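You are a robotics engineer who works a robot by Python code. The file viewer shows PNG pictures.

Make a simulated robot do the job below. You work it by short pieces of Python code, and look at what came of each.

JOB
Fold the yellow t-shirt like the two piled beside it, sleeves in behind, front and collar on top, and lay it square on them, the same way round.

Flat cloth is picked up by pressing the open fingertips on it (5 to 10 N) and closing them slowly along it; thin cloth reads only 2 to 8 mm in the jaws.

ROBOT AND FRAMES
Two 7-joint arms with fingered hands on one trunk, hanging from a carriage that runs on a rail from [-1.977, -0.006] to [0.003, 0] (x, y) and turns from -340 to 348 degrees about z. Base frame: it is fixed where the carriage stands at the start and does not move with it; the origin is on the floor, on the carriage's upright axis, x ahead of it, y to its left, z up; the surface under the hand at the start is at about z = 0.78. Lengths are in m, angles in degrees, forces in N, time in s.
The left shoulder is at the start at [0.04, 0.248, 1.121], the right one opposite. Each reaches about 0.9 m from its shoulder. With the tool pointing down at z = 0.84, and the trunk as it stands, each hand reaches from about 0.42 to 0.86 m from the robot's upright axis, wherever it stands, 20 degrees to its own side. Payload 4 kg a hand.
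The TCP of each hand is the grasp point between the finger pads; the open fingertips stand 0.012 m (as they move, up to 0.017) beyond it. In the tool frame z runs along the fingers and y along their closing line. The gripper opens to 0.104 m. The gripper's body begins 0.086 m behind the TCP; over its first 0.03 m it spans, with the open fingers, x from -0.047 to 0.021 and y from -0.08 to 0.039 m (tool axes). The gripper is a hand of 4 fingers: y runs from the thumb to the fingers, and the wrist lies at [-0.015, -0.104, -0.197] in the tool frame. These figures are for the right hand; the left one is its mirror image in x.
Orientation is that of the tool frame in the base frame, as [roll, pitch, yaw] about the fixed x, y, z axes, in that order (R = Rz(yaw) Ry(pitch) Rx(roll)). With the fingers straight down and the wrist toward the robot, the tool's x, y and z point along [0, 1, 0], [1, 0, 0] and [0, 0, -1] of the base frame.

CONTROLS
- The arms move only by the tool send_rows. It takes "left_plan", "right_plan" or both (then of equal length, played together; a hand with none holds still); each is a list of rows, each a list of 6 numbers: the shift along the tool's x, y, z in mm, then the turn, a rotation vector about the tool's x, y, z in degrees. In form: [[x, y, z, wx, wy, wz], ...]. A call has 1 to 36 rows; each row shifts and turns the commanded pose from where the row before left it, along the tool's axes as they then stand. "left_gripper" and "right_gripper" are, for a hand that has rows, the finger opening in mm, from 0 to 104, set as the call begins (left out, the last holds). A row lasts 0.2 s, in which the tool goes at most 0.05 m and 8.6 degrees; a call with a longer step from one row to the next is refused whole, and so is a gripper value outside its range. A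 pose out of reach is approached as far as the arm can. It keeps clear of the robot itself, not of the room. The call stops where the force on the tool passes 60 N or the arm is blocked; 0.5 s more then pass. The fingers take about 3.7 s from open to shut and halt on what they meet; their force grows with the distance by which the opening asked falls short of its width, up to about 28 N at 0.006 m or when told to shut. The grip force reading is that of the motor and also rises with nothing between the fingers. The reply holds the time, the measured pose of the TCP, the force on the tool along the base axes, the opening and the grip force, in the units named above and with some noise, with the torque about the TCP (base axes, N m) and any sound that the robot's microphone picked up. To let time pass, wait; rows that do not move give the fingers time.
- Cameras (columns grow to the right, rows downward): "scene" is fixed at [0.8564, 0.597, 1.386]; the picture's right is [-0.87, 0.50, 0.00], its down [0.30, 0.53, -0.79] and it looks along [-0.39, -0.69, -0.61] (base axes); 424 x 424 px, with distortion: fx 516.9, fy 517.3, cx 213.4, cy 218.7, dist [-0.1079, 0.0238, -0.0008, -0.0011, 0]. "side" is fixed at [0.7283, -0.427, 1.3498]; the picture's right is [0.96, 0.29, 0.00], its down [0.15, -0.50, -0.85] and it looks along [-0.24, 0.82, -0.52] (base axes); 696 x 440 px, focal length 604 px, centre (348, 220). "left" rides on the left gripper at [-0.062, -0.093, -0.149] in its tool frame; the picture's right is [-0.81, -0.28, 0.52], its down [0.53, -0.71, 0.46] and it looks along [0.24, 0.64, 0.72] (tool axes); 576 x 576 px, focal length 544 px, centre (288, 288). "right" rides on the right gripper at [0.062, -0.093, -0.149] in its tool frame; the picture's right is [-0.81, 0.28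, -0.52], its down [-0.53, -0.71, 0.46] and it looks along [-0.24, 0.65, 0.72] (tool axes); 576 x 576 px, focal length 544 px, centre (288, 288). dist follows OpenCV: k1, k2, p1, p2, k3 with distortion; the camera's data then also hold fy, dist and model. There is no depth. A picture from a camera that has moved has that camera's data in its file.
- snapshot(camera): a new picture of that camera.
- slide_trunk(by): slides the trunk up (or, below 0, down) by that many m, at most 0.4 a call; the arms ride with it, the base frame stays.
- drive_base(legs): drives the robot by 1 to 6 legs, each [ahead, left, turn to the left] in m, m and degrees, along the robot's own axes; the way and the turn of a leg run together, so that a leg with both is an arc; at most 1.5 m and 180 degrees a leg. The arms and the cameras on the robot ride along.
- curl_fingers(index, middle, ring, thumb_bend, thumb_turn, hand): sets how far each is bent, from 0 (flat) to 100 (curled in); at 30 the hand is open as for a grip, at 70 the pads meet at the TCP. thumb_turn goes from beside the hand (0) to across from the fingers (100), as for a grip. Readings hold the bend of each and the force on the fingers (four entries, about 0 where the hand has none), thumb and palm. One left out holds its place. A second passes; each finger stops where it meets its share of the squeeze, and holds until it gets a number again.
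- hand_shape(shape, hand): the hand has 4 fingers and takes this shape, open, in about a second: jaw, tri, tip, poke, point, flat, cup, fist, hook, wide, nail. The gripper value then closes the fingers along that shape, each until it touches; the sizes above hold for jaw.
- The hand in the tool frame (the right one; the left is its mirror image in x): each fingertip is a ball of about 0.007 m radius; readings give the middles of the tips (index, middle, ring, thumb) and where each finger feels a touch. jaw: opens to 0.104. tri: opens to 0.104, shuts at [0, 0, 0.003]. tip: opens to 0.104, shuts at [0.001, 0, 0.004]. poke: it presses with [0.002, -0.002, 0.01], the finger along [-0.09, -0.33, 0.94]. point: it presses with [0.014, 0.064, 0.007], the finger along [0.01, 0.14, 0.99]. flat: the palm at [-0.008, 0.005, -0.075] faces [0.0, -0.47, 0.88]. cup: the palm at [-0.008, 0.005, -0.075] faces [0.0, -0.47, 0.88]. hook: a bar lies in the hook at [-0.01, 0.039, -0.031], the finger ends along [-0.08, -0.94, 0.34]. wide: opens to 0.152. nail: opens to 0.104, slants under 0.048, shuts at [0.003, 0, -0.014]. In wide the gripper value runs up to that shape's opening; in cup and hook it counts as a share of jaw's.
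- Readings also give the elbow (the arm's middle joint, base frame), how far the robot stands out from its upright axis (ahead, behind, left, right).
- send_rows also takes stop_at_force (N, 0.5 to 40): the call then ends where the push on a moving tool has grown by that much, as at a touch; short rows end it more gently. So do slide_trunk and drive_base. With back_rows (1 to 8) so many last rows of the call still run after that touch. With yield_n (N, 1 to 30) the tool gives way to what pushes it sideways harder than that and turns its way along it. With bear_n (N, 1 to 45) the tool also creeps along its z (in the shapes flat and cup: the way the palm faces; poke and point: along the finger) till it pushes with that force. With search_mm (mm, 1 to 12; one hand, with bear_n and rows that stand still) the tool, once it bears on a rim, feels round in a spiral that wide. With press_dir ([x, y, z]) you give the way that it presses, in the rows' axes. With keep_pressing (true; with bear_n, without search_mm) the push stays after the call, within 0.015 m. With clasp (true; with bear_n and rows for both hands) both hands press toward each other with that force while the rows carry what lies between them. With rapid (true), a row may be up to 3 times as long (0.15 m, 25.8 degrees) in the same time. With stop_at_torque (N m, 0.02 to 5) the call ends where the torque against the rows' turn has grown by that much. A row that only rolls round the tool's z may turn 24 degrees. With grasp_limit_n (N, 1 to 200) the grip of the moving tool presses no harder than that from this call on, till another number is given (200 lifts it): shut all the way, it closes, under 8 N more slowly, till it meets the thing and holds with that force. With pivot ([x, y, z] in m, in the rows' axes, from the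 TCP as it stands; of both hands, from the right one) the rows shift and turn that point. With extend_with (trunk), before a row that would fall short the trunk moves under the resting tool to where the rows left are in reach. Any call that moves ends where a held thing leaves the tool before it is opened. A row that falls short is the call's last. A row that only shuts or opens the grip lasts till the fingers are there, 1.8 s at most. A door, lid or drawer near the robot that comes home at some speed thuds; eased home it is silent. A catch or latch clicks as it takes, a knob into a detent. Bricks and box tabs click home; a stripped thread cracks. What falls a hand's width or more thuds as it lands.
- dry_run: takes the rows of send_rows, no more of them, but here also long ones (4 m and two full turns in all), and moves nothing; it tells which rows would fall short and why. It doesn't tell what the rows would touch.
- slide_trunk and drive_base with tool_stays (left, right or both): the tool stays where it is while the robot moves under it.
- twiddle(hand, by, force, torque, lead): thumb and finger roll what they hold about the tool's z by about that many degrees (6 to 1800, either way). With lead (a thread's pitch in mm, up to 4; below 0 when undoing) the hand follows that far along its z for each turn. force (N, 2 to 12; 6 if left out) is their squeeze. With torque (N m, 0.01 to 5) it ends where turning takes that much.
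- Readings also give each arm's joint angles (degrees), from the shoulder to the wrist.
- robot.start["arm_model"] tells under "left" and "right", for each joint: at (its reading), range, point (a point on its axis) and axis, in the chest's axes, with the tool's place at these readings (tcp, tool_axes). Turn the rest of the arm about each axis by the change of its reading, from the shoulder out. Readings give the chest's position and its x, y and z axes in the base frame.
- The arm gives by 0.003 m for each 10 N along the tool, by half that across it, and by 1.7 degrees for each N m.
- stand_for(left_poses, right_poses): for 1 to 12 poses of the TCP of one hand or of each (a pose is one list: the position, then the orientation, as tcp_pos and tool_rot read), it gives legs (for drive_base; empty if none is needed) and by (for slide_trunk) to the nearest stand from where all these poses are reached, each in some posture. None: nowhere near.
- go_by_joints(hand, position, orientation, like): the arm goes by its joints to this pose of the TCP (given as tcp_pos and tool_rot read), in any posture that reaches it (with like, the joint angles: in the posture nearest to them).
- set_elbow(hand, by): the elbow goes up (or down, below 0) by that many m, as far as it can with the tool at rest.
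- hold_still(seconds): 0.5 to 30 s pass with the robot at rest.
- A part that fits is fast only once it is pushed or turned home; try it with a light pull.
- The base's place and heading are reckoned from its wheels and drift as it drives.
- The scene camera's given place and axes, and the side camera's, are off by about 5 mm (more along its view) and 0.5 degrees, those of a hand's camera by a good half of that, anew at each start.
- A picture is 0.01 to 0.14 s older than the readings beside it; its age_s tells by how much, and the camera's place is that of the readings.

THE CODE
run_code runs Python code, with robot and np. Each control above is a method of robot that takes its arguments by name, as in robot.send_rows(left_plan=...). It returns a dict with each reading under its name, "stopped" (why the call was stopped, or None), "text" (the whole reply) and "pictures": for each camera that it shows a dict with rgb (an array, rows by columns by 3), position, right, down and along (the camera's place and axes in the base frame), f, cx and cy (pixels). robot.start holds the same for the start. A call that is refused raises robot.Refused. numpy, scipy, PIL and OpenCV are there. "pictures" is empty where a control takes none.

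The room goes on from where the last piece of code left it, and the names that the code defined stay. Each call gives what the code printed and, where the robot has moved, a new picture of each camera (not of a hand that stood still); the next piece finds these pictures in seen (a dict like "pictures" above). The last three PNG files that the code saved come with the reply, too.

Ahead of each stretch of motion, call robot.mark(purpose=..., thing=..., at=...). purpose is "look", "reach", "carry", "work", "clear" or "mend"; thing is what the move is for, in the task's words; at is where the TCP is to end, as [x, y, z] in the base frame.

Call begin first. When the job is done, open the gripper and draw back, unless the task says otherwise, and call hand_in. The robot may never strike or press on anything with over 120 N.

Request:
begin()

```text
The code runs in /workdir/runs/start0.
time_s: 0.0
left_tcp_pos: [0.553, 0.3152, 1.0906]
left_tool_rot: [-179.6, 0.2, 90.0]
left_wrist_force: [0.0, 0.0, 0.0]
left_wrist_torque: [0.0, 0.0, 0.0]
left_width: 0.1038
left_grip_force: 0.0
left_shape: jaw
left_bend: [30.0, 30.0, 30.0, 30.0, 97.0]
left_finger forces: [0.0, 0.1, 0.0, 0.0, 0.1, 0.0]
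left_fingertips: [[-0.0069, 0.0574, 0.0031], [0.0118, 0.0582, 0.0038], [0.0277, 0.0599, -0.0002], [0.0005, -0.0586, 0.0023]]
left_joint angles: [69.5, 56.4, -36.8, 107.3, 63.8, -98.7, 35.0]
left_elbow: [0.2308, 0.5079, 1.076]
right_tcp_pos: [0.4516, -0.0659, 1.0042]
right_tool_rot: [-179.6, 0.1, 90.1]
right_wrist_force: [0.0, 0.0, 0.0]
right_wrist_torque: [0.0, 0.0, 0.0]
right_width: 0.1038
right_grip_force: 0.1
right_shape: jaw
right_bend: [30.0, 30.0, 30.0, 30.0, 97.0]
right_finger forces: [0.1, 0.0, 0.1, 0.0, 0.0, 0.0]
right_fingertips: [[0.0057, 0.0575, 0.003], [-0.0107, 0.0582, 0.004], [-0.0281, 0.0592, 0.0002], [0.0002, -0.059, 0.0013]]
right_joint angles: [91.6, 38.3, -77.4, 126.5, 62.3, -97.5, 83.1]
right_elbow: [0.3129, -0.4261, 1.1361]
trunk travel left (down, up): [-0.243, 0.52]
robot x, y, heading: [0.0026, 0.0001, 0.0]
stands out: [0.63, 0.09, 0.59, 0.5]
chest position: [0.0, 0.0001, 1.1209]
chest axes: [[1.0, 0.0, 0.0], [0.0, 1.0, 0.0], [0.0, 0.0, 1.0]]
at 0 s; pictures: scene, right, left, side
```

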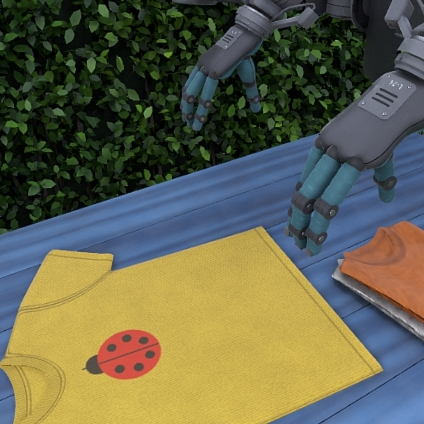

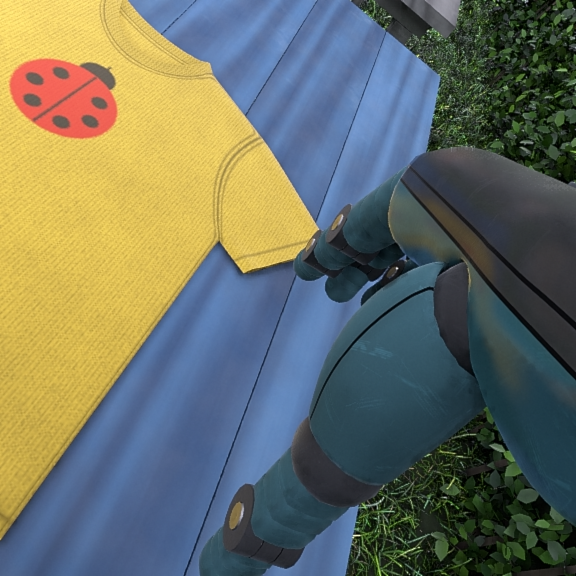

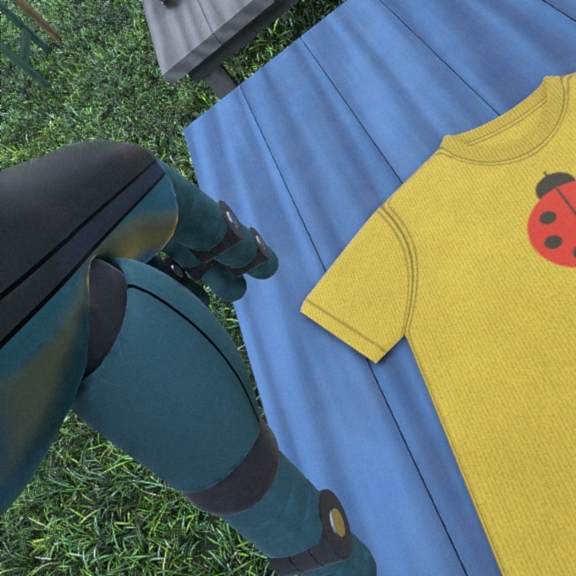

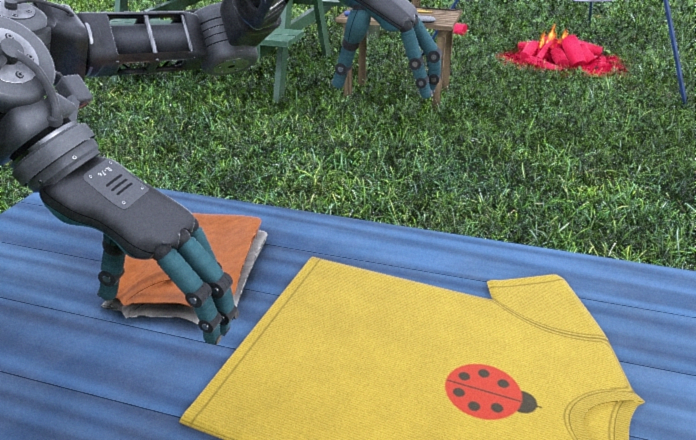

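```python
import numpy as np, cv2
from PIL import Image
print(robot.start.keys())
P=robot.start['pictures']
for k,p in P.items():
    print(k,{a:(b if a!='rgb' else b.shape) for a,b in p.items()})
print(robot.start['arm_model'])
def proj(p,X):
    X=np.asarray(X,float); d=X-np.array(p['position'])
    x=d@np.array(p['right']); y=d@np.array(p['down']); z=d@np.array(p['along'])
    x=x/z;y=y/z
    if p.get('dist') is not None:
        k1,k2,p1,p2,k3=p['dist']; r2=x*x+y*y
        f=1+k1*r2+k2*r2**2+k3*r2**3
        x,y=x*f+2*p1*x*y+p2*(r2+2*x*x), y*f+p1*(r2+2*y*y)+2*p2*x*y
    return np.stack([p['f']*x+p['cx'],p.get('fy',p['f'])*y+p['cy']],-1),z
def ray(p,u,v):
    K=np.array([[p['f'],0,p['cx']],[0,p.get('fy',p['f']),p['cy']],[0,0,1]])
    D=np.array(p['dist']) if p.get('dist') is not None else np.zeros(5)
    x,y=cv2.undistortPoints(np.array([[[u,v]]],float),K,D)[0,0]
    d=x*np.array(p['right'])+y*np.array(p['down'])+np.array(p['along'])
    return np.array(p['position']),d/np.linalg.norm(d)
def onz(p,u,v,z=0.78):
    o,d=ray(p,u,v); return o+d*(z-o[2])/d[2]
def top(p,z=0.78,x0=0.1,x1=1.1,y0=-0.4,y1=0.6,s=900,grid=True):
    # image up = +x, image left = +y
    H=int((x1-x0)*s);W=int((y1-y0)*s)
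    xs=x1-(np.arange(H)+.5)/s; ys=y1-(np.arange(W)+.5)/s
    X=np.stack(list(np.meshgrid(xs,ys,indexing='ij'))+[np.full((H,W),z)],-1)
    uv,zz=proj(p,X); uv[zz<0.02]=-10
    im=cv2.remap(np.ascontiguousarray(p['rgb']),uv[...,0].astype('f4'),uv[...,1].astype('f4'),cv2.INTER_CUBIC)
    if grid:
        for x in np.arange(np.ceil(x0*10)/10,x1+1e-6,.1):
            r=int((x1-x)*s); cv2.line(im,(0,r),(W,r),(255,255,255),1); cv2.putText(im,'%.1f'%x,(2,r-2),0,.45,(255,255,255),1)
        for y in np.arange(np.ceil(y0*10)/10,y1+1e-6,.1):
            c=int((y1-y)*s); cv2.line(im,(c,0),(c,H),(255,255,255),1); cv2.putText(im,'%.1f'%y,(c+2,12),0,.45,(255,255,255),1)
    return im
def save(im,n): Image.fromarray(im).save(n)
save(top(P['scene']),'a.png');save(top(P['side']),'b.png')
save(np.hstack([top(P['left'],s=700),top(P['right'],s=700)]),'c.png')
```

```text
dict_keys(['stopped', 'text', 'time_s', 'left_tcp_pos', 'left_tool_rot', 'left_wrist_force', 'left_wrist_torque', 'left_width', 'left_grip_force', 'left_shape', 'left_bend', 'left_finger forces', 'left_fingertips', 'left_joint angles', 'left_elbow', 'right_tcp_pos', 'right_tool_rot', 'right_wrist_force', 'right_wrist_torque', 'right_width', 'right_grip_force', 'right_shape', 'right_bend', 'right_finger forces', 'right_fingertips', 'right_joint angles', 'right_elbow', 'trunk travel left (down, up)', 'robot x, y, heading', 'stands out', 'chest position', 'chest axes', 'pictures', 'arm_model'])
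scene {'position': array([0.8564, 0.597 , 1.386 ]), 'right': array([-0.8676,  0.4973,  0.    ]), 'down': array([ 0.3048,  0.5318, -0.7901]), 'along': array([-0.3929, -0.6855, -0.613 ]), 'f': 516.9, 'cx': 213.4, 'cy': 218.7, 'fy': 517.3, 'dist': array([-0.1079,  0.0238, -0.0008, -0.0011,  0.    ]), 'model': 'radial', 'age_s': 0.103, 'rgb': (424, 424, 3)}
right {'position': array([ 0.36  , -0.0045,  1.1537]), 'right': array([ 0.2805, -0.8092,  0.5163]), 'down': array([-0.7148, -0.535 , -0.4502]), 'along': array([ 0.6405, -0.2427, -0.7286]), 'f': 543.5, 'cx': 288.0, 'cy': 288.0, 'age_s': 0.027, 'rgb': (576, 576, 3)}
left {'position': array([0.462 , 0.2533, 1.2395]), 'right': array([-0.2789, -0.8125, -0.512 ]), 'down': array([-0.7161,  0.5311, -0.4529]), 'along': array([ 0.6399,  0.2403, -0.7299]), 'f': 543.5, 'cx': 288.0, 'cy': 288.0, 'age_s': 0.037, 'rgb': (576, 576, 3)}
side {'position': array([ 0.7283, -0.427 ,  1.3498]), 'right': array([0.9585, 0.2852, 0.    ]), 'down': array([ 0.149 , -0.5007, -0.8527]), 'along': array([-0.2432,  0.8173, -0.5224]), 'f': 604.4, 'cx': 348.0, 'cy': 220.0, 'age_s': 0.108, 'rgb': (440, 696, 3)}
{'left': {'at': [69.47, 56.36, -36.78, 107.34, 63.75, -98.74, 35.01], 'range': [[-66.0, 170.0], [-23.0, 147.0], [-147.0, 147.0], [2.0, 144.0], [-164.0, 164.0], [-115.0, 115.0], [-172.0, 172.0]], 'point': [[0.04, 0.1765, 0.0], [0.04, 0.2483, 0.0], [0.0905, 0.3293, -0.0189], [0.2313, 0.5082, -0.0453], [0.3163, 0.4661, 0.0225], [0.45, 0.3311, 0.1676], [0.4828, 0.3309, 0.1235]], 'axis': [[0.0, -1.0, 0.0], [0.3507, 0.0, 0.9365], [-0.5188, -0.8325, 0.1943], [0.4145, -0.4437, -0.7946], [-0.5592, 0.5647, -0.607], [-0.4607, -0.8204, -0.3388], [-0.5963, 0.0034, 0.8027]], 'slides': [False, False, False, False, False, False, False], 'tcp': [0.553, 0.3153, -0.0303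], 'tool_axes': [[0.0001, 1.0, -0.0041], [1.0, -0.0002, -0.0068], [-0.0068, -0.0041, -1.0]]}, 'right': {'at': [91.65, 38.3, -77.41, 126.46, 62.25, -97.55, 83.08], 'range': [[-66.0, 170.0], [-23.0, 147.0], [-147.0, 147.0], [2.0, 144.0], [-164.0, 164.0], [-115.0, 115.0], [-172.0, 172.0]], 'point': [[0.04, -0.1765, 0.0], [0.04, -0.2483, 0.0], [0.1163, -0.3086, 0.0022], [0.3129, -0.4258, 0.0146], [0.345, -0.3164, 0.0392], [0.3485, -0.0811, 0.0812], [0.3813, -0.0811, 0.0371]], 'axis': [[0.0, -1.0, 0.0], [0.0288, 0.0, -0.9996], [0.7845, -0.6198, 0.0226], [-0.1631, -0.1711, 0.9717], [0.015, 0.9843, 0.1758], [0.7971, -0.1179, 0.5922], [0.5964, 0.0009, -0.8027]], 'slides': [False, False, False, False, False, False, False], 'tcp': [0.4516, -0.066, -0.1167], 'tool_axes': [[-0.0026, 1.0, -0.0009], [1.0, 0.0026, -0.0067], [-0.0067, -0.0009, -1.0]]}}
at 0 s; pictures: a.png, b.png, c.png
```

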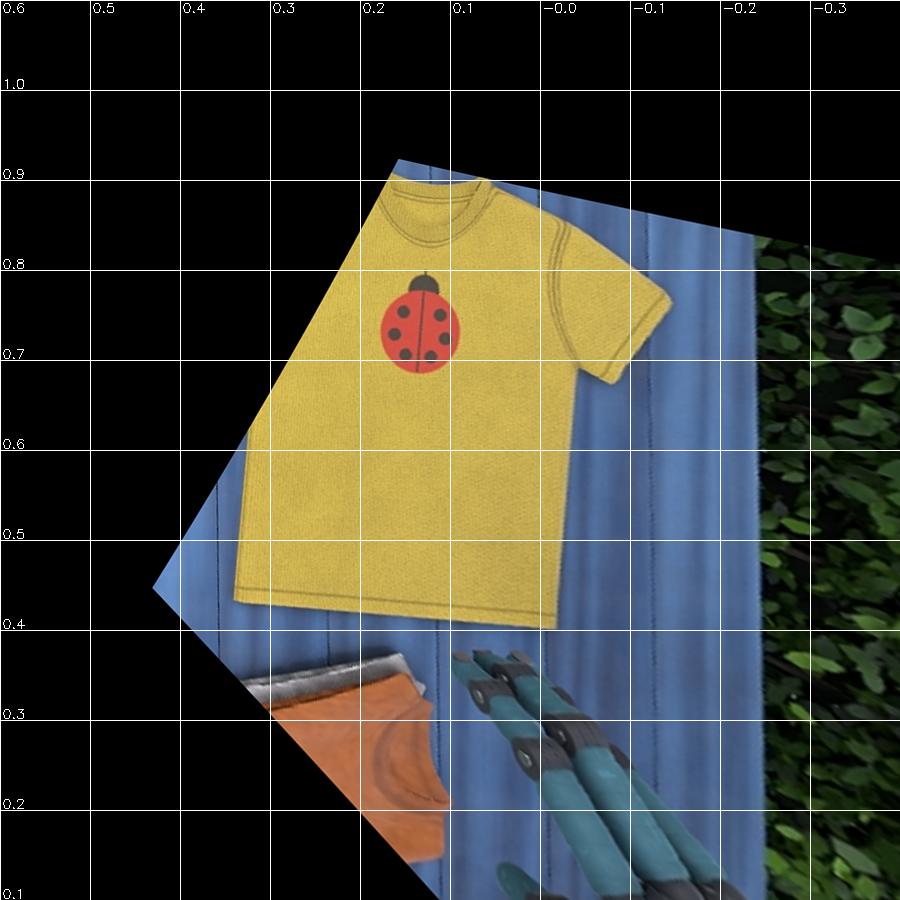

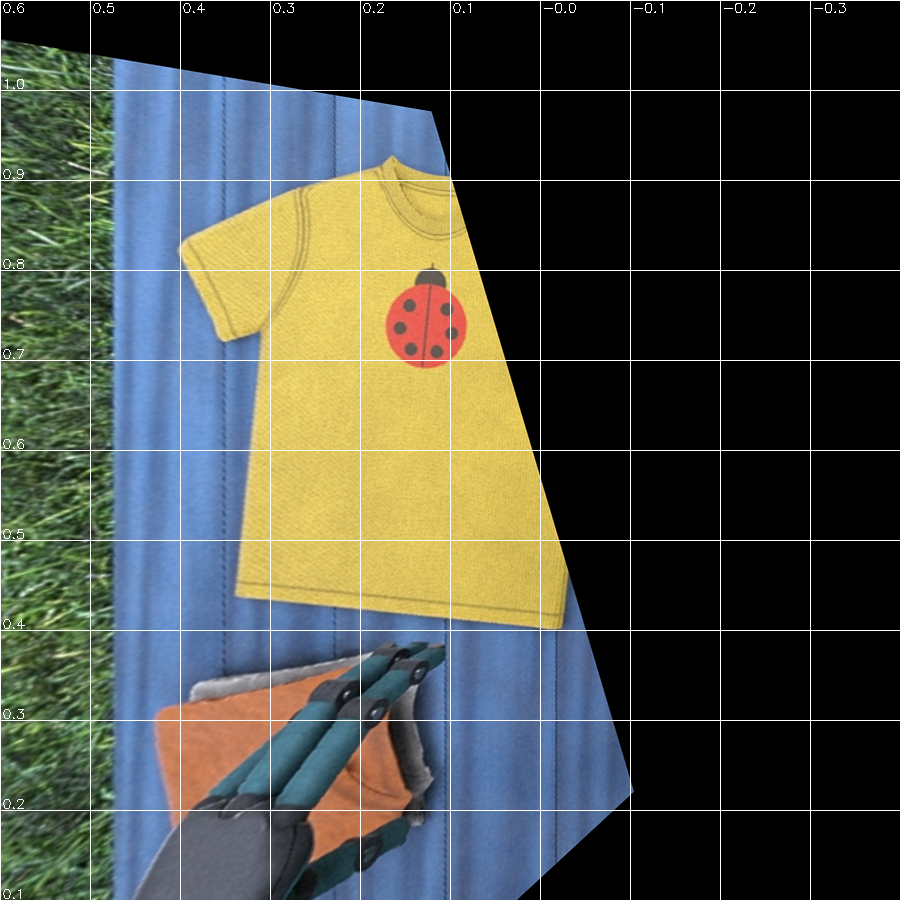

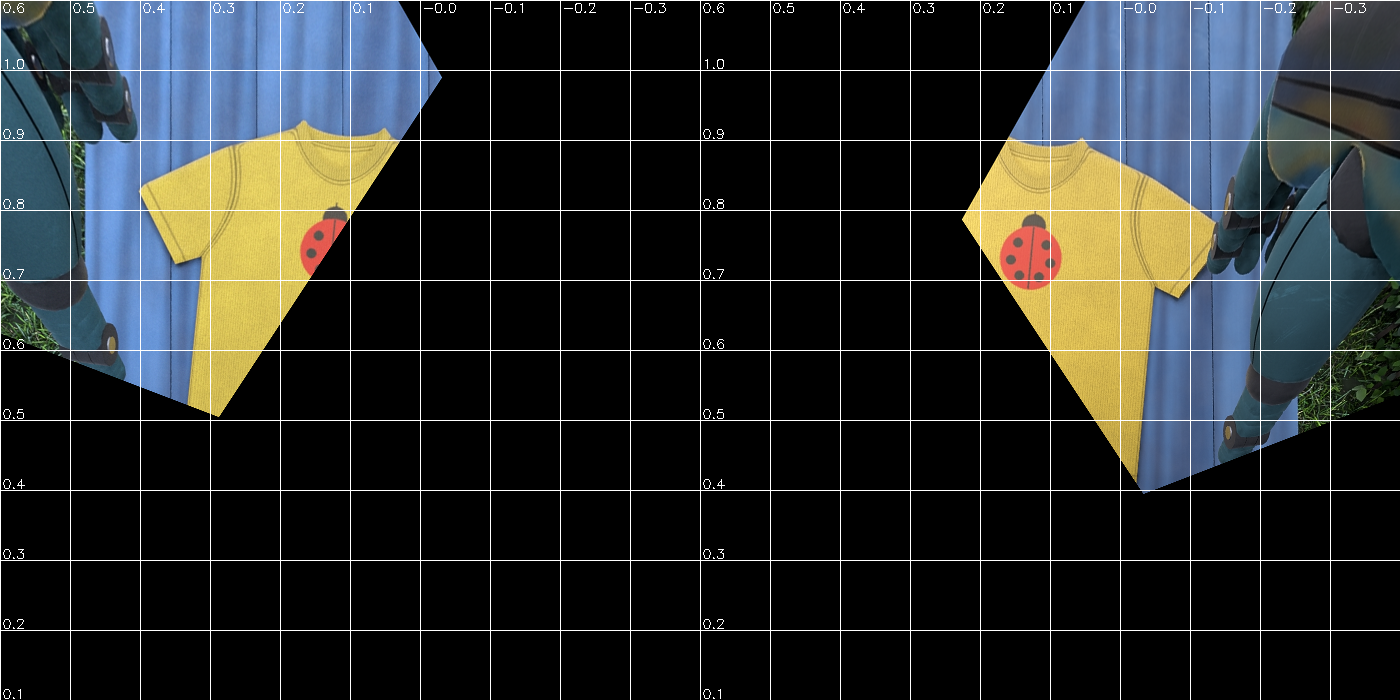

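```python
def crop(p,u0,v0,u1,v1,k=4):
    im=p['rgb'][v0:v1,u0:u1]
    return cv2.resize(im,None,fx=k,fy=k,interpolation=cv2.INTER_CUBIC)
def avg(cam,n=6):
    ps=[robot.snapshot(camera=cam)['pictures'][cam] for i in range(n)]
    p=dict(ps[-1]); p['rgb']=np.mean([q['rgb'].astype(float) for q in ps],0).round().astype('u1'); return p
S0=avg('scene');D0=avg('side')
save(crop(S0,304,200,424,360,6),'a.png')
save(crop(D0,70,190,300,350,5),'b.png')
save(crop(D0,0,0,696,440,2),'c.png')
```

```text
at 0 s; pictures: a.png, b.png, c.png
```

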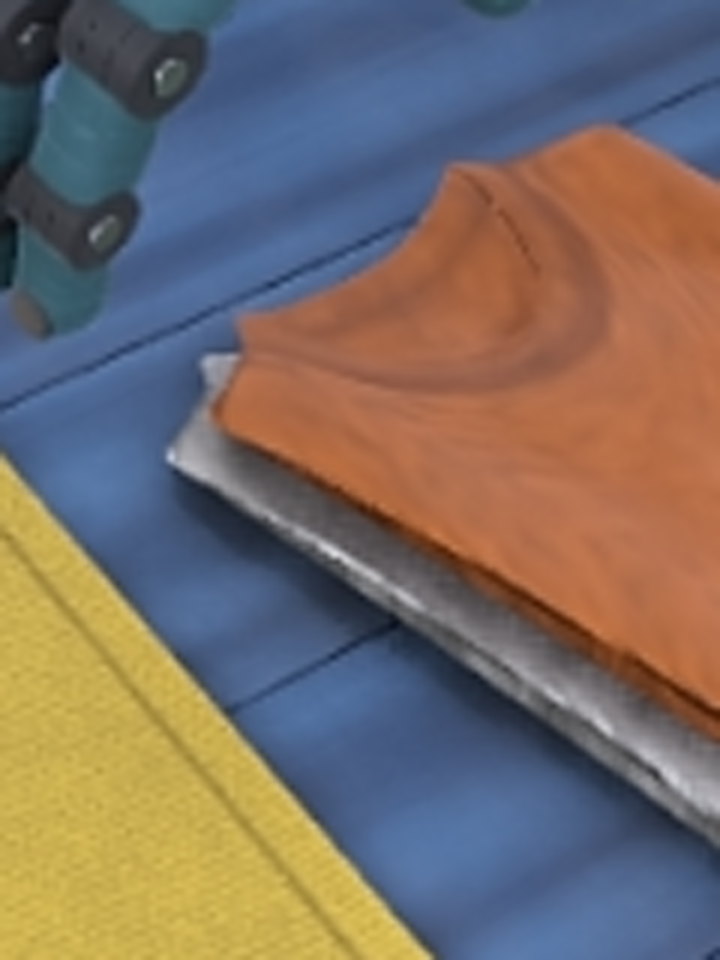

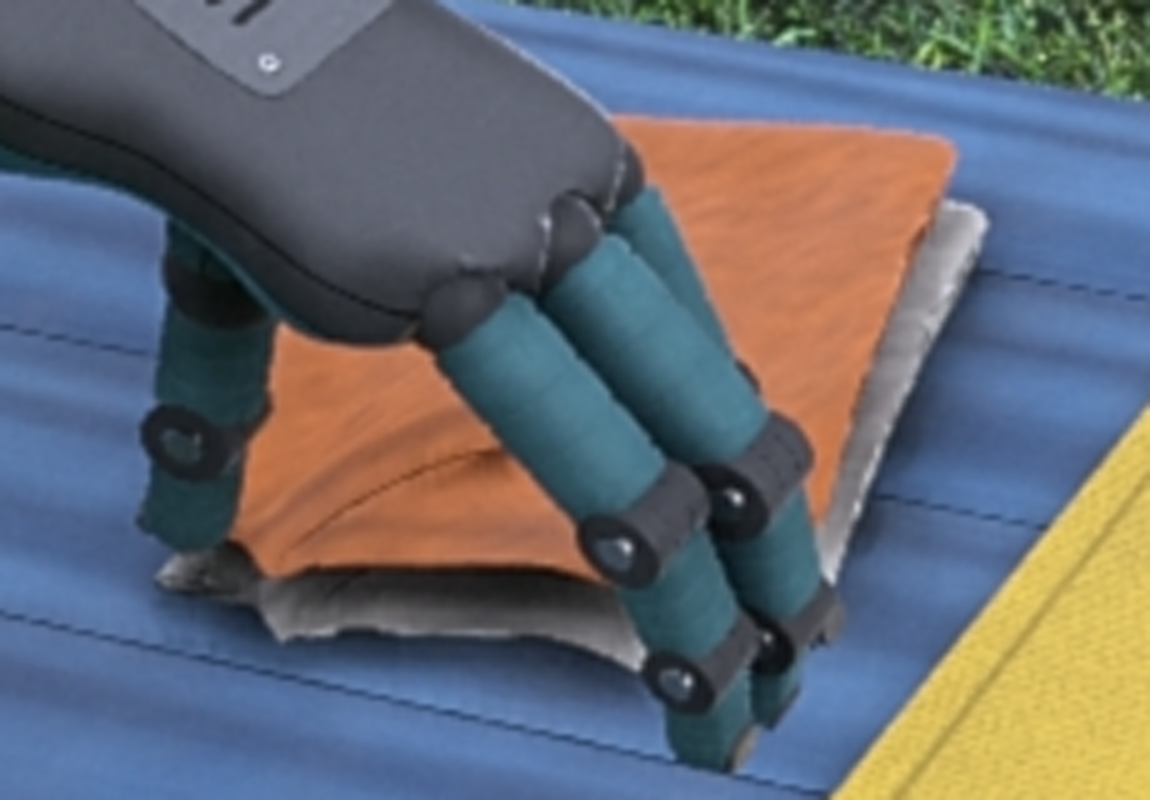

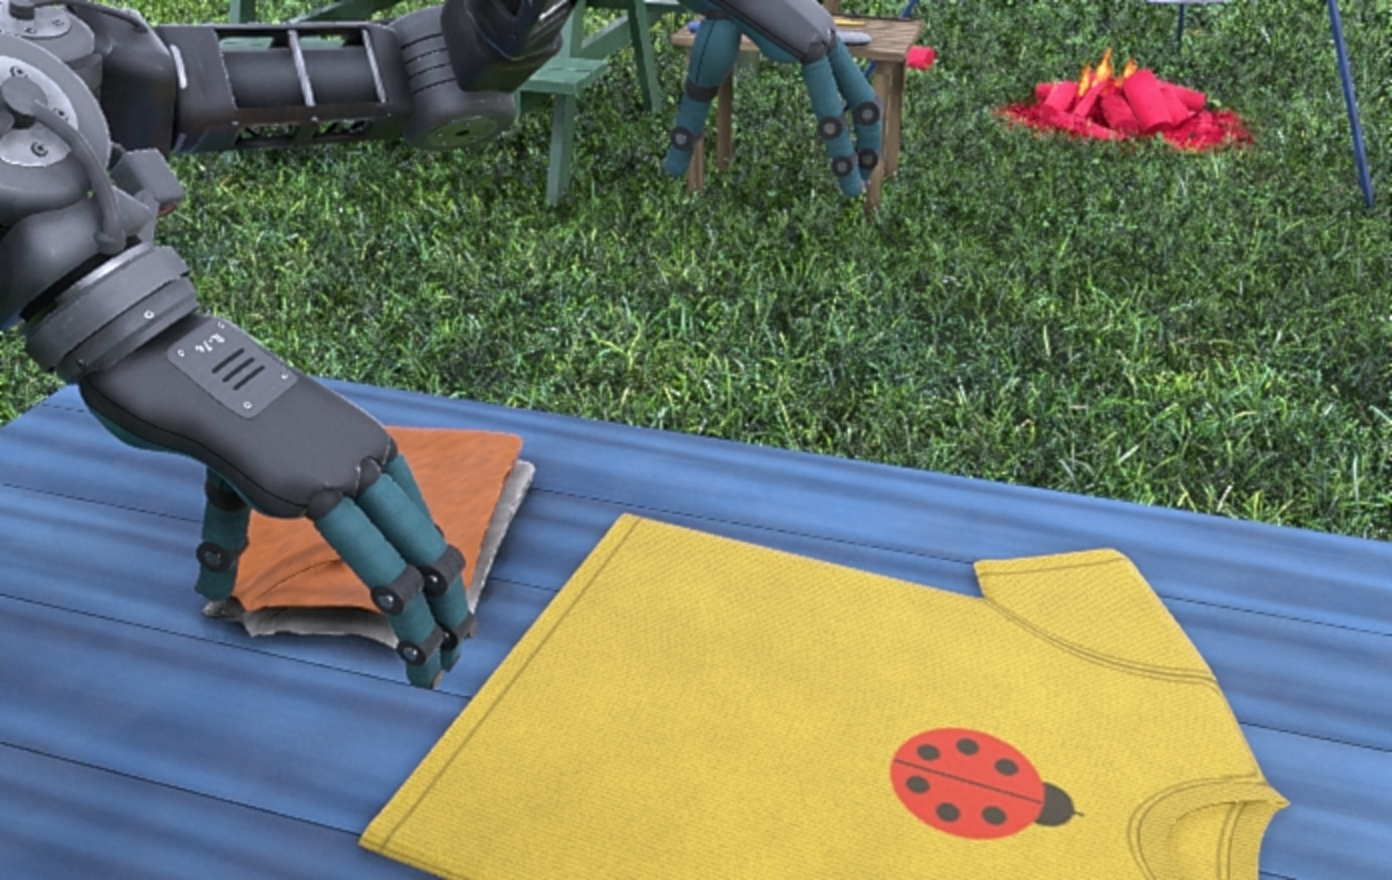

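```python
import time, os
print(os.cpu_count())
def tri(*obs):
    A=np.zeros((3,3));b=np.zeros(3);R=[]
    for p,u,v in obs:
        o,d=ray(p,u,v);M=np.eye(3)-np.outer(d,d);A+=M;b+=M@o;R.append((M,o))
    X=np.linalg.solve(A,b);return X.round(4),[round(float(np.linalg.norm(M@(X-o))),4) for M,o in R]
np.set_printoptions(precision=4,suppress=True,linewidth=160)
sc=lambda u,v:(S0,304+(u+.5)/6-.5,200+(v+.5)/6-.5)
sd=lambda u,v:(D0,70+(u+.5)/5-.5,190+(v+.5)/5-.5)
print('orange collar tip',tri(sc(450,165),sd(272,577)))
print('hem L',tri((S0,383,371),(D0,312,257)),'hem R',tri((S0,262,226),(D0,180,421)))
print('bug',tri((S0,129,354),(D0,483,391)))
for z in (0.81,0.82,0.83):
    print(z,'scene',[onz(*sc(*q),z)[:2] for q in [(238,318),(450,165),(605,125),(215,420),(720,700),(720,185)]])
    print(z,'side',[onz(*sd(*q),z)[:2] for q in [(272,577),(955,145),(620,115),(820,560)]])
for z in (0.79,0.80):
    print(z,'grey',[onz(*sc(*q),z)[:2] for q in [(168,457),(203,355),(720,830)]],[onz(*sd(*q),z)[:2] for q in [(280,640),(157,580),(988,215),(640,668)]])
for n,q in dict(hemL=(383,371),hemR=(262,226),pit=(111,270),slv_lo=(113,254),slv_tip=(50,249),seam=(19,309),neck=(5,356)).items(): print(n,onz(S0,*q))
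for n,q in dict(hemL=(312,257),hemR=(180,421),pit=(492,298),slv_lo=(487,281),slv_tip=(559,274),seam=(608,340),neck=(633,389),ctip=(645,402)).items(): print(n,onz(D0,*q))
for n,q in dict(pit=(219,241),slv_lo=(243,273),seam=(260,135),neck=(213,75),ctip=(210,62)).items(): print('R',n,onz(P['right'],*q))
for n,q in dict(pit=(405,336),slv_lo=(376,363),slv_tip=(300,310),seam=(385,203),neck=(440,150),ctip=(445,135),ctipR=(546,76)).items(): print('L',n,onz(P['left'],*q))
```

```text
2
orange collar tip (array([0.2366, 0.1182, 0.8044]), [0.001, 0.001])
hem L (array([0.4358, 0.3412, 0.7777]), [0.0023, 0.0023]) hem R (array([ 0.3988, -0.0192,  0.7758]), [0.0017, 0.0017])
bug (array([0.7344, 0.1306, 0.7748]), [0.0038, 0.0038])
0.81 scene [array([0.3433, 0.1429]), array([0.2413, 0.1224]), array([0.1851, 0.1322]), array([0.3766, 0.1717]), array([0.3333, 0.3143]), array([0.1762, 0.171 ])]
0.81 side [array([0.243 , 0.1118]), array([0.3319, 0.3792]), array([0.2118, 0.3644]), array([0.3858, 0.1621])]
0.82 scene [array([0.3522, 0.1508]), array([0.252 , 0.1306]), array([0.1967, 0.1403]), array([0.3849, 0.1791]), array([0.3424, 0.3193]), array([0.188 , 0.1784])]
0.82 side [array([0.252 , 0.1019]), array([0.3393, 0.3642]), array([0.2213, 0.3497]), array([0.3921, 0.1512])]
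0.83 scene [array([0.3612, 0.1587]), array([0.2626, 0.1388]), array([0.2084, 0.1483]), array([0.3932, 0.1865]), array([0.3515, 0.3242]), array([0.1998, 0.1858])]
0.83 side [array([0.261 , 0.0919]), array([0.3466, 0.3493]), array([0.2309, 0.3351]), array([0.3985, 0.1402])]
0.79 grey [array([0.3811, 0.1618]), array([0.345 , 0.1343]), array([0.3476, 0.3346])] [array([0.2433, 0.1085]), array([0.1941, 0.1212]), array([0.3467, 0.3697]), array([0.3459, 0.1268])]
0.8 grey [array([0.389 , 0.1691]), array([0.3536, 0.1421]), array([0.3562, 0.339 ])] [array([0.252, 0.099]), array([0.2036, 0.1114]), array([0.3535, 0.3554]), array([0.3528, 0.1169])]
hemL [0.4346 0.3419 0.78  ]
hemR [ 0.3998 -0.0158  0.78  ]
pit [ 0.6901 -0.0438  0.78  ]
slv_lo [ 0.6722 -0.0806  0.78  ]
slv_tip [ 0.7666 -0.1495  0.78  ]
seam [ 0.8511 -0.0313  0.78  ]
neck [0.8918 0.051  0.78  ]
hemL [0.4396 0.3362 0.78  ]
hemR [ 0.403 -0.023  0.78 ]
pit [0.7323 0.3123 0.78  ]
slv_lo [0.7211 0.3525 0.78  ]
slv_tip [0.828  0.4032 0.78  ]
seam [0.892  0.2654 0.78  ]
neck [0.9159 0.181  0.78  ]
ctip [0.9277 0.1629 0.78  ]
R pit [ 0.6899 -0.0509  0.78  ]
R slv_lo [ 0.6737 -0.0837  0.78  ]
R seam [ 0.8519 -0.0345  0.78  ]
R neck [0.8887 0.0426 0.78  ]
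R ctip [0.9049 0.0537 0.78  ]
L pit [0.7317 0.3119 0.78  ]
L slv_lo [0.7223 0.3489 0.78  ]
L slv_tip [0.8279 0.4008 0.78  ]
L seam [0.8919 0.2608 0.78  ]
L neck [0.9128 0.1795 0.78  ]
L ctip [0.928  0.1652 0.78  ]
L ctipR [0.916  0.0499 0.78  ]
at 0 s; pictures: none, as the robot has not moved
```

```python
from scipy.spatial.transform import Rotation as Rot
from scipy.optimize import least_squares
AM=robot.start['arm_model']
def rodr(a,t):
    K=np.array([[0,-a[2],a[1]],[a[2],0,-a[0]],[-a[1],a[0],0]]);return np.eye(3)+np.sin(t)*K+(1-np.cos(t))*K@K
MD={}
for h in AM:
    m=AM[h];ax=np.array(m['axis'],float);ax/=np.linalg.norm(ax,axis=1)[:,None]
    MD[h]=dict(at=np.array(m['at']),rng=np.array(m['range']),pt=np.array(m['point']),ax=ax,tcp=np.array(m['tcp']),R=Rot.from_matrix(np.array(m['tool_axes']).T).as_matrix())
def fk(h,q,full=False):
    m=MD[h];R=np.eye(3);t=np.zeros(3);pts=[];axs=[]
    for i in range(7):
        pts.append(R@m['pt'][i]+t);axs.append(R@m['ax'][i])
        Ri=rodr(m['ax'][i],np.radians(q[i]-m['at'][i]));t=R@(m['pt'][i]-Ri@m['pt'][i])+t;R=R@Ri
    return (R@m['tcp']+t,R@m['R'])+((np.array(pts),np.array(axs)) if full else ())
def Rz(a): return rodr(np.array([0,0,1.]),np.radians(a))
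def ik(h,p,R,base,q0=None,it=60,mg=3):
    # base=(x,heading,chest z)
    Rb=Rz(base[1]);pc=Rb.T@(np.array(p)-[base[0],0,base[2]]);Rc=Rb.T@R
    m=MD[h];q=np.array(m['at'] if q0 is None else q0,float);lo=m['rng'][:,0]+mg;hi=m['rng'][:,1]-mg
    for k in range(it):
        pp,RR,pts,axs=fk(h,q,True)
        e=np.r_[pc-pp,0.25*Rot.from_matrix(Rc@RR.T).as_rotvec()]
        if np.linalg.norm(e)<2e-4:break
        J=np.vstack([np.cross(axs,pp-pts).T,0.25*axs.T])
        free=np.ones(7,bool)
        for _ in range(3):
            Jf=J*free;dq=Jf.T@np.linalg.solve(Jf@Jf.T+4e-4*np.eye(6),e)
            bad=((q<=lo+1e-6)&(dq<0))|((q>=hi-1e-6)&(dq>0))
            if not bad.any():break
            free&=~bad
        dq=np.degrees(dq);dq*=min(1,15/np.abs(dq).max());q=np.clip(q+dq,lo,hi)
    return q,np.linalg.norm(e),(pts@Rb.T+[base[0],0,base[2]])
def ori(phi,tilt=0,roll=0):
    # fingers down, tool y (thumb->fingers) toward azimuth phi; tilt: z leans toward +y ; roll: z leans toward +x
    y=np.array([np.cos(np.radians(phi)),np.sin(np.radians(phi)),0]);z=np.array([0,0,-1.]);R=np.c_[np.cross(y,z),y,z]
    return R@rodr(np.array([1.,0,0]),-np.radians(tilt))@rodr(np.array([0,1.,0]),np.radians(roll))
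ZT=0.777
H0=np.array([0.4185,0.1605]);A0=-6.0
def sh(s,w,z=ZT+0.012,H=H0,A=A0):
    a=np.radians(A);return np.r_[H+s*np.array([np.cos(a),np.sin(a)])+w*np.array([-np.sin(a),np.cos(a)]),z]
print(sh(.445,-.098),sh(.022,-.098))
for hd in (-20,-30,-40,-50,-60):
  for cz in (1.12,1.05,0.98):
    b=(0.0026,hd,cz);out=[]
    for phi,rl in ((-96,0),(-96,12),(-75,0),(-60,0)):
        q,e,pts=ik('left',sh(.445,-.098),ori(phi,0,rl),b);out.append('%5.1f/%3.0f'%(e*1e3,q[3]))
    out.append('| R')
    for phi in (84,60,-6,-50,-70,-96):
        q,e,pts=ik('right',sh(.022,-.098),ori(phi),b);out.append('%5.1f/%3.0f'%(e*1e3,q[3]))
    print(hd,cz,*out)
```

```text
[0.8508 0.0165 0.789 ] [0.4301 0.0607 0.789 ]
-20 1.12  73.4/ 20  43.2/  5  45.6/  5  25.8/  5 | R   0.0/ 86   0.1/ 95   0.0/ 96   0.2/ 78  24.4/ 76  46.6/ 71
-20 1.05  65.4/ 20  33.8/ 20  37.0/  5  26.4/ 17 | R   0.0/ 89   0.1/ 99   0.0/100   1.4/ 82  24.9/ 79  46.0/ 74
-20 0.98  62.9/ 20  30.1/ 22  34.3/  5  13.7/ 16 | R   0.1/ 91   0.0/100   0.0/101   1.5/ 83  24.2/ 80  45.4/ 75
-30 1.12  41.2/ 23   9.5/ 10  12.5/ 16   0.1/ 30 | R   0.2/ 76   0.0/ 87   0.1/ 90  37.9/ 84  60.8/ 82  85.8/ 78
-30 1.05  34.2/ 22   1.7/ 10   3.8/ 10   0.0/ 39 | R   0.1/ 80   0.0/ 90   0.1/ 93  40.2/ 88  63.8/ 86  86.9/ 81
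-30 0.98  32.5/ 20   0.2/ 17   1.6/ 10   0.1/ 41 | R   0.0/ 81   0.0/ 91   0.1/ 94  42.9/ 90  64.9/ 87  87.0/ 82
-40 1.12  15.8/  5   0.0/ 39   0.1/ 37   0.2/ 52 | R   2.0/ 67   0.0/ 78  10.8/ 87  80.0/ 87  99.1/ 86 122.5/ 85
-40 1.05   7.0/ 10   0.0/ 46   0.1/ 44   0.0/ 57 | R   0.2/ 70   0.1/ 82  17.4/ 92  82.5/ 94 101.7/ 92 126.7/ 88
-40 0.98   4.9/ 10   0.0/ 47   0.1/ 46   0.2/ 58 | R   0.2/ 71   0.1/ 83  23.4/ 93  89.0/ 92 106.0/ 94 128.7/ 89
-50 1.12   0.2/ 27   0.1/ 54   0.1/ 52   0.1/ 63 | R  57.3/ 72  37.4/ 76  57.5/ 89 110.7/ 90 136.1/ 90 158.5/ 88
-50 1.05   0.1/ 37   0.0/ 58   0.2/ 57   0.0/ 67 | R  52.3/ 75  37.6/ 81  62.7/ 94 127.5/ 96 142.8/ 96 164.8/ 93
-50 0.98   0.1/ 39   0.2/ 60   0.1/ 59   0.1/ 69 | R  53.3/ 77  34.8/ 82  61.9/ 96 118.3/ 98 148.9/104 169.3/ 97
-60 1.12   0.2/ 42   0.0/ 61   0.0/ 60   0.1/ 70 | R 107.3/ 75  80.4/ 79  89.5/ 90 147.1/ 90 156.2/ 96 178.8/ 93
-60 1.05   0.0/ 48   0.0/ 65   0.1/ 64   0.1/ 74 | R 108.4/ 80  73.8/ 87  85.0/100 157.5/ 99 167.0/102 196.6/100
-60 0.98   0.1/ 50   0.1/ 67   0.2/ 66   0.0/ 75 | R 102.0/ 82  88.6/ 87  98.2/101 163.0/102 186.1/106 210.4/100
at 0 s; pictures: none, as the robot has not moved
```

```python
R0=avg('right');L0=avg('left')
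save(crop(R0,288,0,576,576,2),'a.png')
save(top(R0,0.0,-0.6,2.4,-2.4,0.6,300),'b.png')
save(crop(S0,0,0,424,424,2),'c.png')
print('table corner near',onz(D0,35,193,ZT),onz(D0,0,213,ZT),'far',onz(L0,183,132,ZT),onz(R0,440,75,ZT))
```

```text
table corner near [-0.1543  0.3914  0.777 ] [-0.1622  0.3094  0.777 ] far [1.2922 0.4793 0.777 ] [ 1.283  -0.2441  0.777 ]
at 0 s; pictures: a.png, b.png, c.png
```

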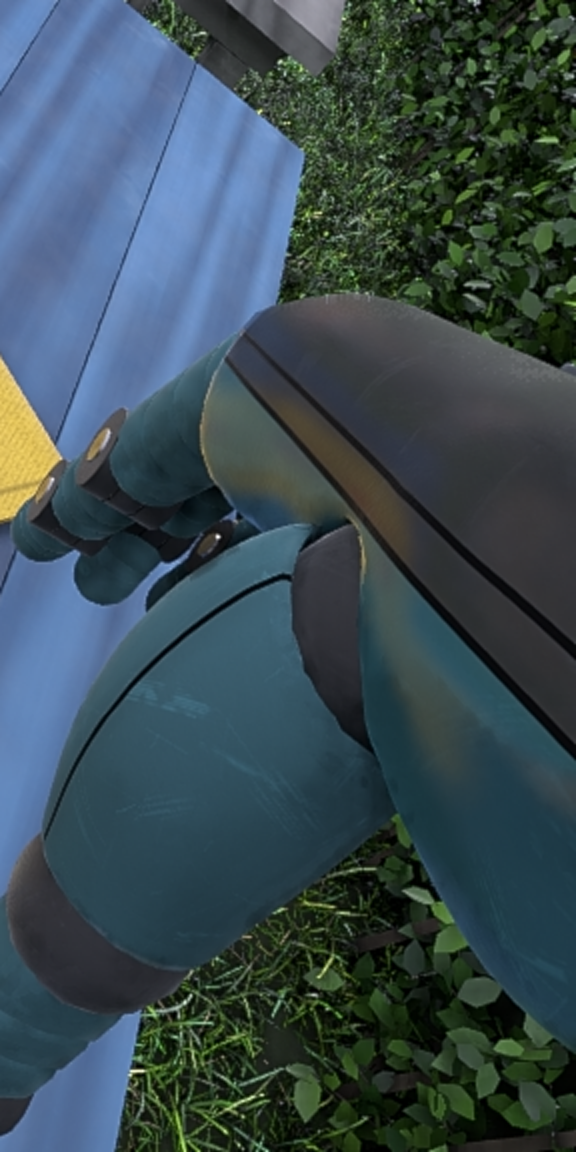

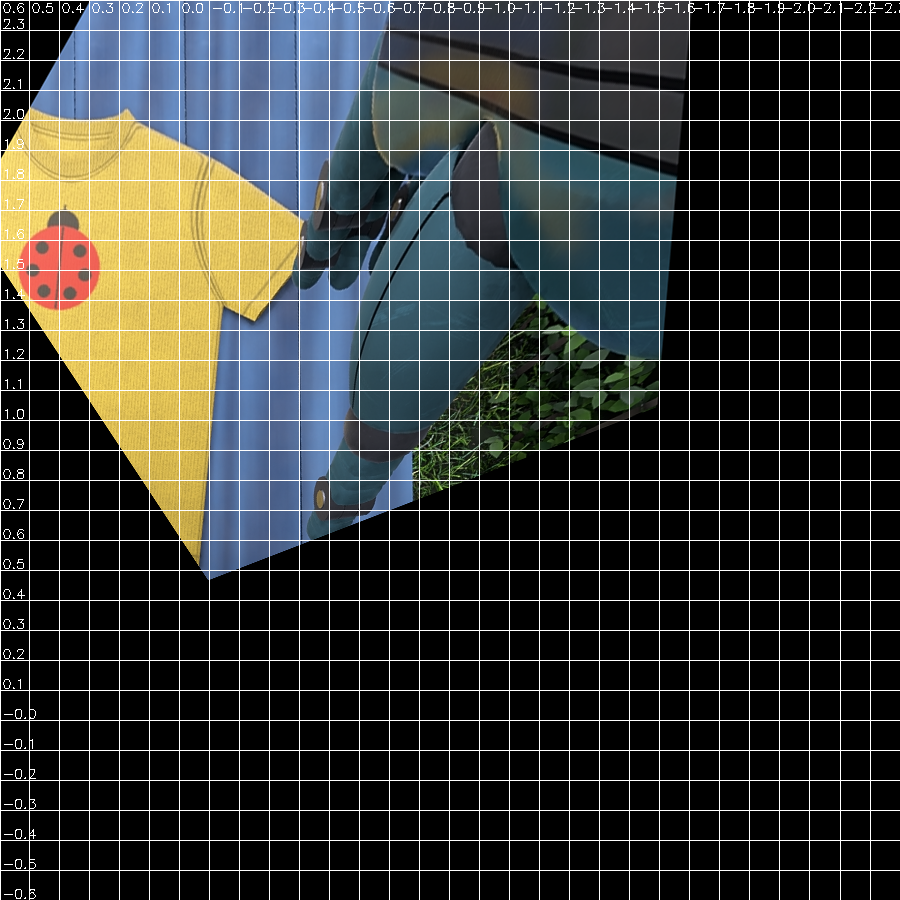

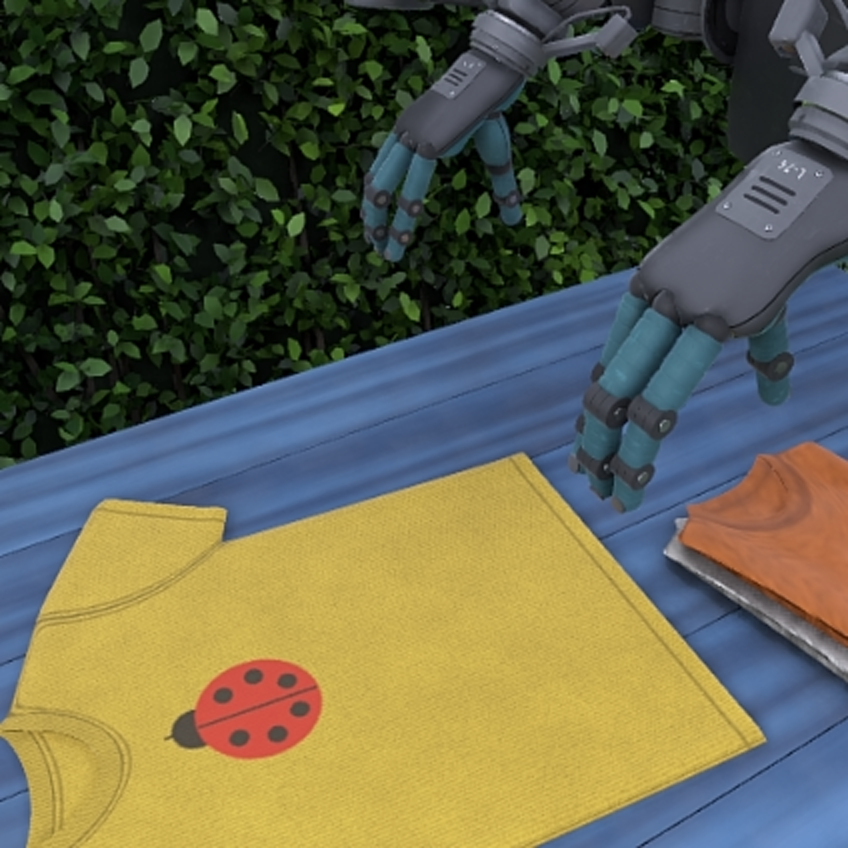

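```python
o,d=ray(S0,368,76); print('trunk bottom ray',[(o+d*(y-o[1])/d[1]).round(3) for y in (0.05,0,-0.05,-0.1)])
WF=0.098
def chk(seq,b,verbose=False):
    res={}
    for h in ('left','right'):
        q=None;r=[]
        for p,R in seq[h]:
            q,e,pts=ik(h,p,R,b,q,it=120);r.append('%4.0f/%3.0f'%(e*1e3,q[3]))
            if verbose:print(h,np.round(p,3),q.round(0),'elbow',pts[3].round(2),round(e*1e3,1))
        res[h]=' '.join(r)
    return res
def plan(H,A):
    L=[(sh(.445,-WF),ori(-90,0,12))];Rr=[(sh(.022,-WF),ori(84))]
    for w,z in ((-.29,.39),(-.09,.19),(WF,.015)):
        L.append((sh(.445,w,ZT+z,H,A),ori(A-90+6,0,12)));Rr.append((sh(.022,w,ZT+z,H,A),ori(A+90)))
    for w,w2,z in ((-.24,-.15,.012),(-.1,-.1,.14),(.04,-.05,.02)):
        L.append((sh(.36,w,ZT+z,H,A),ori(A-90)));Rr.append((sh(.022,w2,ZT+z,H,A),ori(A+90)))
    return dict(left=L,right=Rr)
for H,A in (((.32,-.04),25),((.36,-.02),20),((.38,-.03),30),((.40,0.02),10),((.30,-.03),12)):
    for hd in (-30,-36):
        r=chk(plan(np.array(H),A),(0.0026,hd,1.12));print(H,A,hd,'\n  L',r['left'],'\n  R',r['right'])
```

```text
trunk bottom ray [array([0.262, 0.05 , 1.073]), array([0.207, 0.   , 1.044]), array([ 0.153, -0.05 ,  1.016]), array([ 0.099, -0.1  ,  0.987])]
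(0.32, -0.04) 25 -30 
  L    1/ 10   17/ 16    0/ 88    0/101    0/ 64    0/ 95    0/106 
  R    0/ 76    9/ 37    0/ 89    0/ 94    0/ 78    0/ 88    0/ 89
(0.32, -0.04) 25 -36 
  L    0/ 38    0/ 26    0/ 94    0/104    0/ 72    0/100    0/109 
  R    0/ 70   23/ 31    0/ 83    0/ 90    0/ 70    0/ 82    0/ 83
(0.36, -0.02) 20 -30 
  L    1/ 10   47/  5   71/  5  103/  5   23/  5   91/  5  119/  5 
  R    0/ 76    8/ 30    0/ 82    0/ 83    0/ 72    0/ 81    0/ 81
(0.36, -0.02) 20 -36 
  L    0/ 38   28/  5   87/  5  114/  5   41/  5  108/  5  131/  5 
  R    0/ 70   24/ 24    0/ 75    0/ 78    0/ 63    0/ 74    0/ 74
(0.38, -0.03) 30 -30 
  L    1/ 10   45/  5   83/  5  126/  5   26/  5  101/  5  137/  5 
  R    0/ 76   57/ 20    0/ 66    0/ 78    0/ 49    0/ 65    0/ 67
(0.38, -0.03) 30 -36 
  L    0/ 38   27/  5   97/  5  135/  5   43/  5  117/  5  148/  5 
  R    0/ 70   75/ 15    0/ 57    0/ 73    0/ 35    0/ 56    0/ 59
(0.4, 0.02) 10 -30 
  L    1/ 10   75/ 20    0/ 46    0/ 56    9/ 10    0/ 60    0/ 67 
  R    0/ 76    0/ 42    0/ 78    0/ 67    0/ 72    0/ 79    0/ 75
(0.4, 0.02) 10 -36 
  L    0/ 38   56/ 20    0/ 56    0/ 62    0/ 33    0/ 68    0/ 73 
  R    0/ 70    0/ 20    0/ 71   28/ 69    0/ 64    0/ 71    0/ 68
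(0.3, -0.03) 12 -30 
  L    1/ 10   22/ 20    0/ 82    0/ 91    0/ 60    0/ 89    0/ 98 
  R    0/ 76    0/ 71    0/104    0/ 98    0/ 97    0/104    0/101
(0.3, -0.03) 12 -36 
  L    0/ 38    2/ 10  111/  5  135/  5   66/  5  132/  5  153/  5 
  R    0/ 70    0/ 62    0/ 98    0/ 94    0/ 91    0/ 98    0/ 96
at 0 s; pictures: none, as the robot has not moved
```

```python
from scipy.interpolate import CubicSpline, PchipInterpolator
from scipy.spatial.transform import RotationSpline, Slerp
ST=dict(robot.start)
HS=('left','right')
def pose(h,st=None):
    st=st or ST
    return np.array(st[h+'_tcp_pos'],float),Rot.from_euler('xyz',st[h+'_tool_rot'],degrees=True).as_matrix()
def desc(R):
    # phi, tilt, roll of ori()
    R0=ori(0);a=Rot.from_matrix(R0.T@R).as_euler('ZXY',degrees=True);return np.array([-a[0],-a[1],a[2]])
def base():
    x,y,hd=ST['robot x, y, heading'];return (x,hd,ST['chest position'][2])
def show(r,extra=()):
    global ST
    ST={**ST,**r}
    print('t',r.get('time_s'),'stopped:',r.get('stopped'),'base',ST['robot x, y, heading'],'chest z',ST['chest position'][2])
    for h in HS:
        p,R=pose(h);print(' ',h,p,desc(R).round(1),'w',ST[h+'_width'],'grip',ST[h+'_grip_force'],'F',ST[h+'_wrist_force'],'fing',ST[h+'_finger forces'],'q',ST[h+'_joint angles'])
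    known=set(k for k in r if k not in('text','pictures'))
    for l in r['text'].split('\n'):
        if l.split(':')[0] not in known or l.split(':')[0] not in robot.start: print('  |',l)
    return r
def path(way,n,start,ease=True,ts=None):
    # way: list of (pos,(phi,tilt,roll)); smooth curve through them in n rows
    p0,R0=start;a0=desc(R0)
    V=np.array([np.r_[p0,a0]]+[np.r_[p,a] for p,a in way],float)
    V[:,3]=np.degrees(np.unwrap(np.radians(V[:,3])))
    if ts is None:
        d=np.linalg.norm(np.diff(V[:,:3],axis=0),axis=1)+0.002*np.linalg.norm(np.diff(V[:,3:],axis=0),axis=1)+1e-6;ts=np.r_[0,np.cumsum(d)]/d.sum()
    u=np.arange(1,n+1)/n
    if ease:
        tt=np.linspace(0,1,400);e=min(.3,3/n);v=np.minimum(1,np.minimum(tt,1-tt)/e+.15);c=np.r_[0,np.cumsum((v[1:]+v[:-1])/2)];u=np.interp(u,tt,c/c[-1])
    W=PchipInterpolator(ts,V)(u)
    return [(w[:3],ori(*w[3:])) for w in W]
def rows(poses,start):
    p,R=start;out=[]
    for p2,R2 in poses:
        out.append([float(x) for x in np.r_[R.T@(p2-p)*1e3,Rot.from_matrix(R.T@R2).as_rotvec(degrees=True)].round(3)]);p,R=p2,R2
    return out
def mk(n,ts=None,ease=True,**ways):
    kw={}
    for h,w in ways.items():
        s=pose(h);kw[h+'_plan']=rows(path(w,n,s,ease,ts),s)
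        a=np.array(kw[h+'_plan']);print(h,'max step mm %.1f deg %.1f'%(np.linalg.norm(a[:,:3],axis=1).max(),np.linalg.norm(a[:,3:],axis=1).max()))
    return kw
def dry(kw):
    r=robot.dry_run(**{k:v for k,v in kw.items() if k.endswith('_plan')});print(r['text']);return r
print(desc(ori(40,10,-5)),desc(pose('left')[1]))
for hd in (-33,-36,-38):
    for phi,rl in ((-90,6),(-85,6),(-90,10),(-82,4)):
        q,e,pts=ik('left',sh(.445,-WF),ori(phi,0,rl),(0.0026,hd,1.12));print(hd,phi,rl,q.round(0),round(e*1e3,1))
    for phi in (84,78):
        q,e,pts=ik('right',sh(.022,-WF),ori(phi,0,0),(0.0026,hd,1.12));print(hd,'R',phi,q.round(0),round(e*1e3,1),pts[3].round(2))
def plist(p,R): return [float(x) for x in np.r_[p,Rot.from_matrix(R).as_euler('xyz',degrees=True)]]
print(robot.stand_for(left_poses=[plist(sh(.445,-WF),ori(-87,0,6))],right_poses=[plist(sh(.022,-WF),ori(82))])['text'])
```

```text
[40. 10. -5.] [-0.0014 -0.4    -0.2   ]
-33 -90 6 [ 73.  30. -41.  10.  85. -72. -91.] 8.4
-33 -85 6 [ 73.  30. -41.  10.  85. -70. -87.] 1.8
-33 -90 10 [ 68.  34. -41.  20.  86. -70. -88.] 0.2
-33 -82 4 [ 73.  30. -40.  10.  84. -70. -83.] 2.8
-33 R 84 [ 73. -12. -94.  73.  96. -54. -39.] 0.0 [ 0.2  -0.31  1.03]
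-33 R 78 [ 74. -11. -96.  76.  92. -50. -29.] 0.1 [ 0.2  -0.32  1.03]
-36 -90 6 [ 72.  34. -40.  10.  86. -73. -92.] 0.7
-36 -85 6 [ 64.  40. -39.  28.  86. -70. -78.] 0.1
-36 -90 10 [ 61.  42. -39.  32.  88. -70. -83.] 0.1
-36 -82 4 [ 64.  40. -39.  26.  86. -70. -75.] 0.1
-36 R 84 [ 72. -16. -94.  70.  97. -55. -41.] 0.1 [ 0.19 -0.3   1.03]
-36 R 78 [ 73. -14. -96.  73.  94. -51. -32.] 0.1 [ 0.19 -0.31  1.03]
-38 -90 6 [ 64.  42. -38.  25.  88. -74. -85.] 0.1
-38 -85 6 [ 60.  45. -38.  34.  88. -70. -76.] 0.1
-38 -90 10 [ 58.  46. -38.  38.  89. -69. -81.] 0.1
-38 -82 4 [ 60.  44. -38.  33.  87. -70. -73.] 0.1
-38 R 84 [ 72. -18. -94.  68.  98. -56. -43.] 0.1 [ 0.18 -0.29  1.03]
-38 R 78 [ 73. -17. -96.  71.  95. -52. -34.] 0.2 [ 0.18 -0.3   1.03]
legs: None
by: None
at 0 s; pictures: scene, side
```

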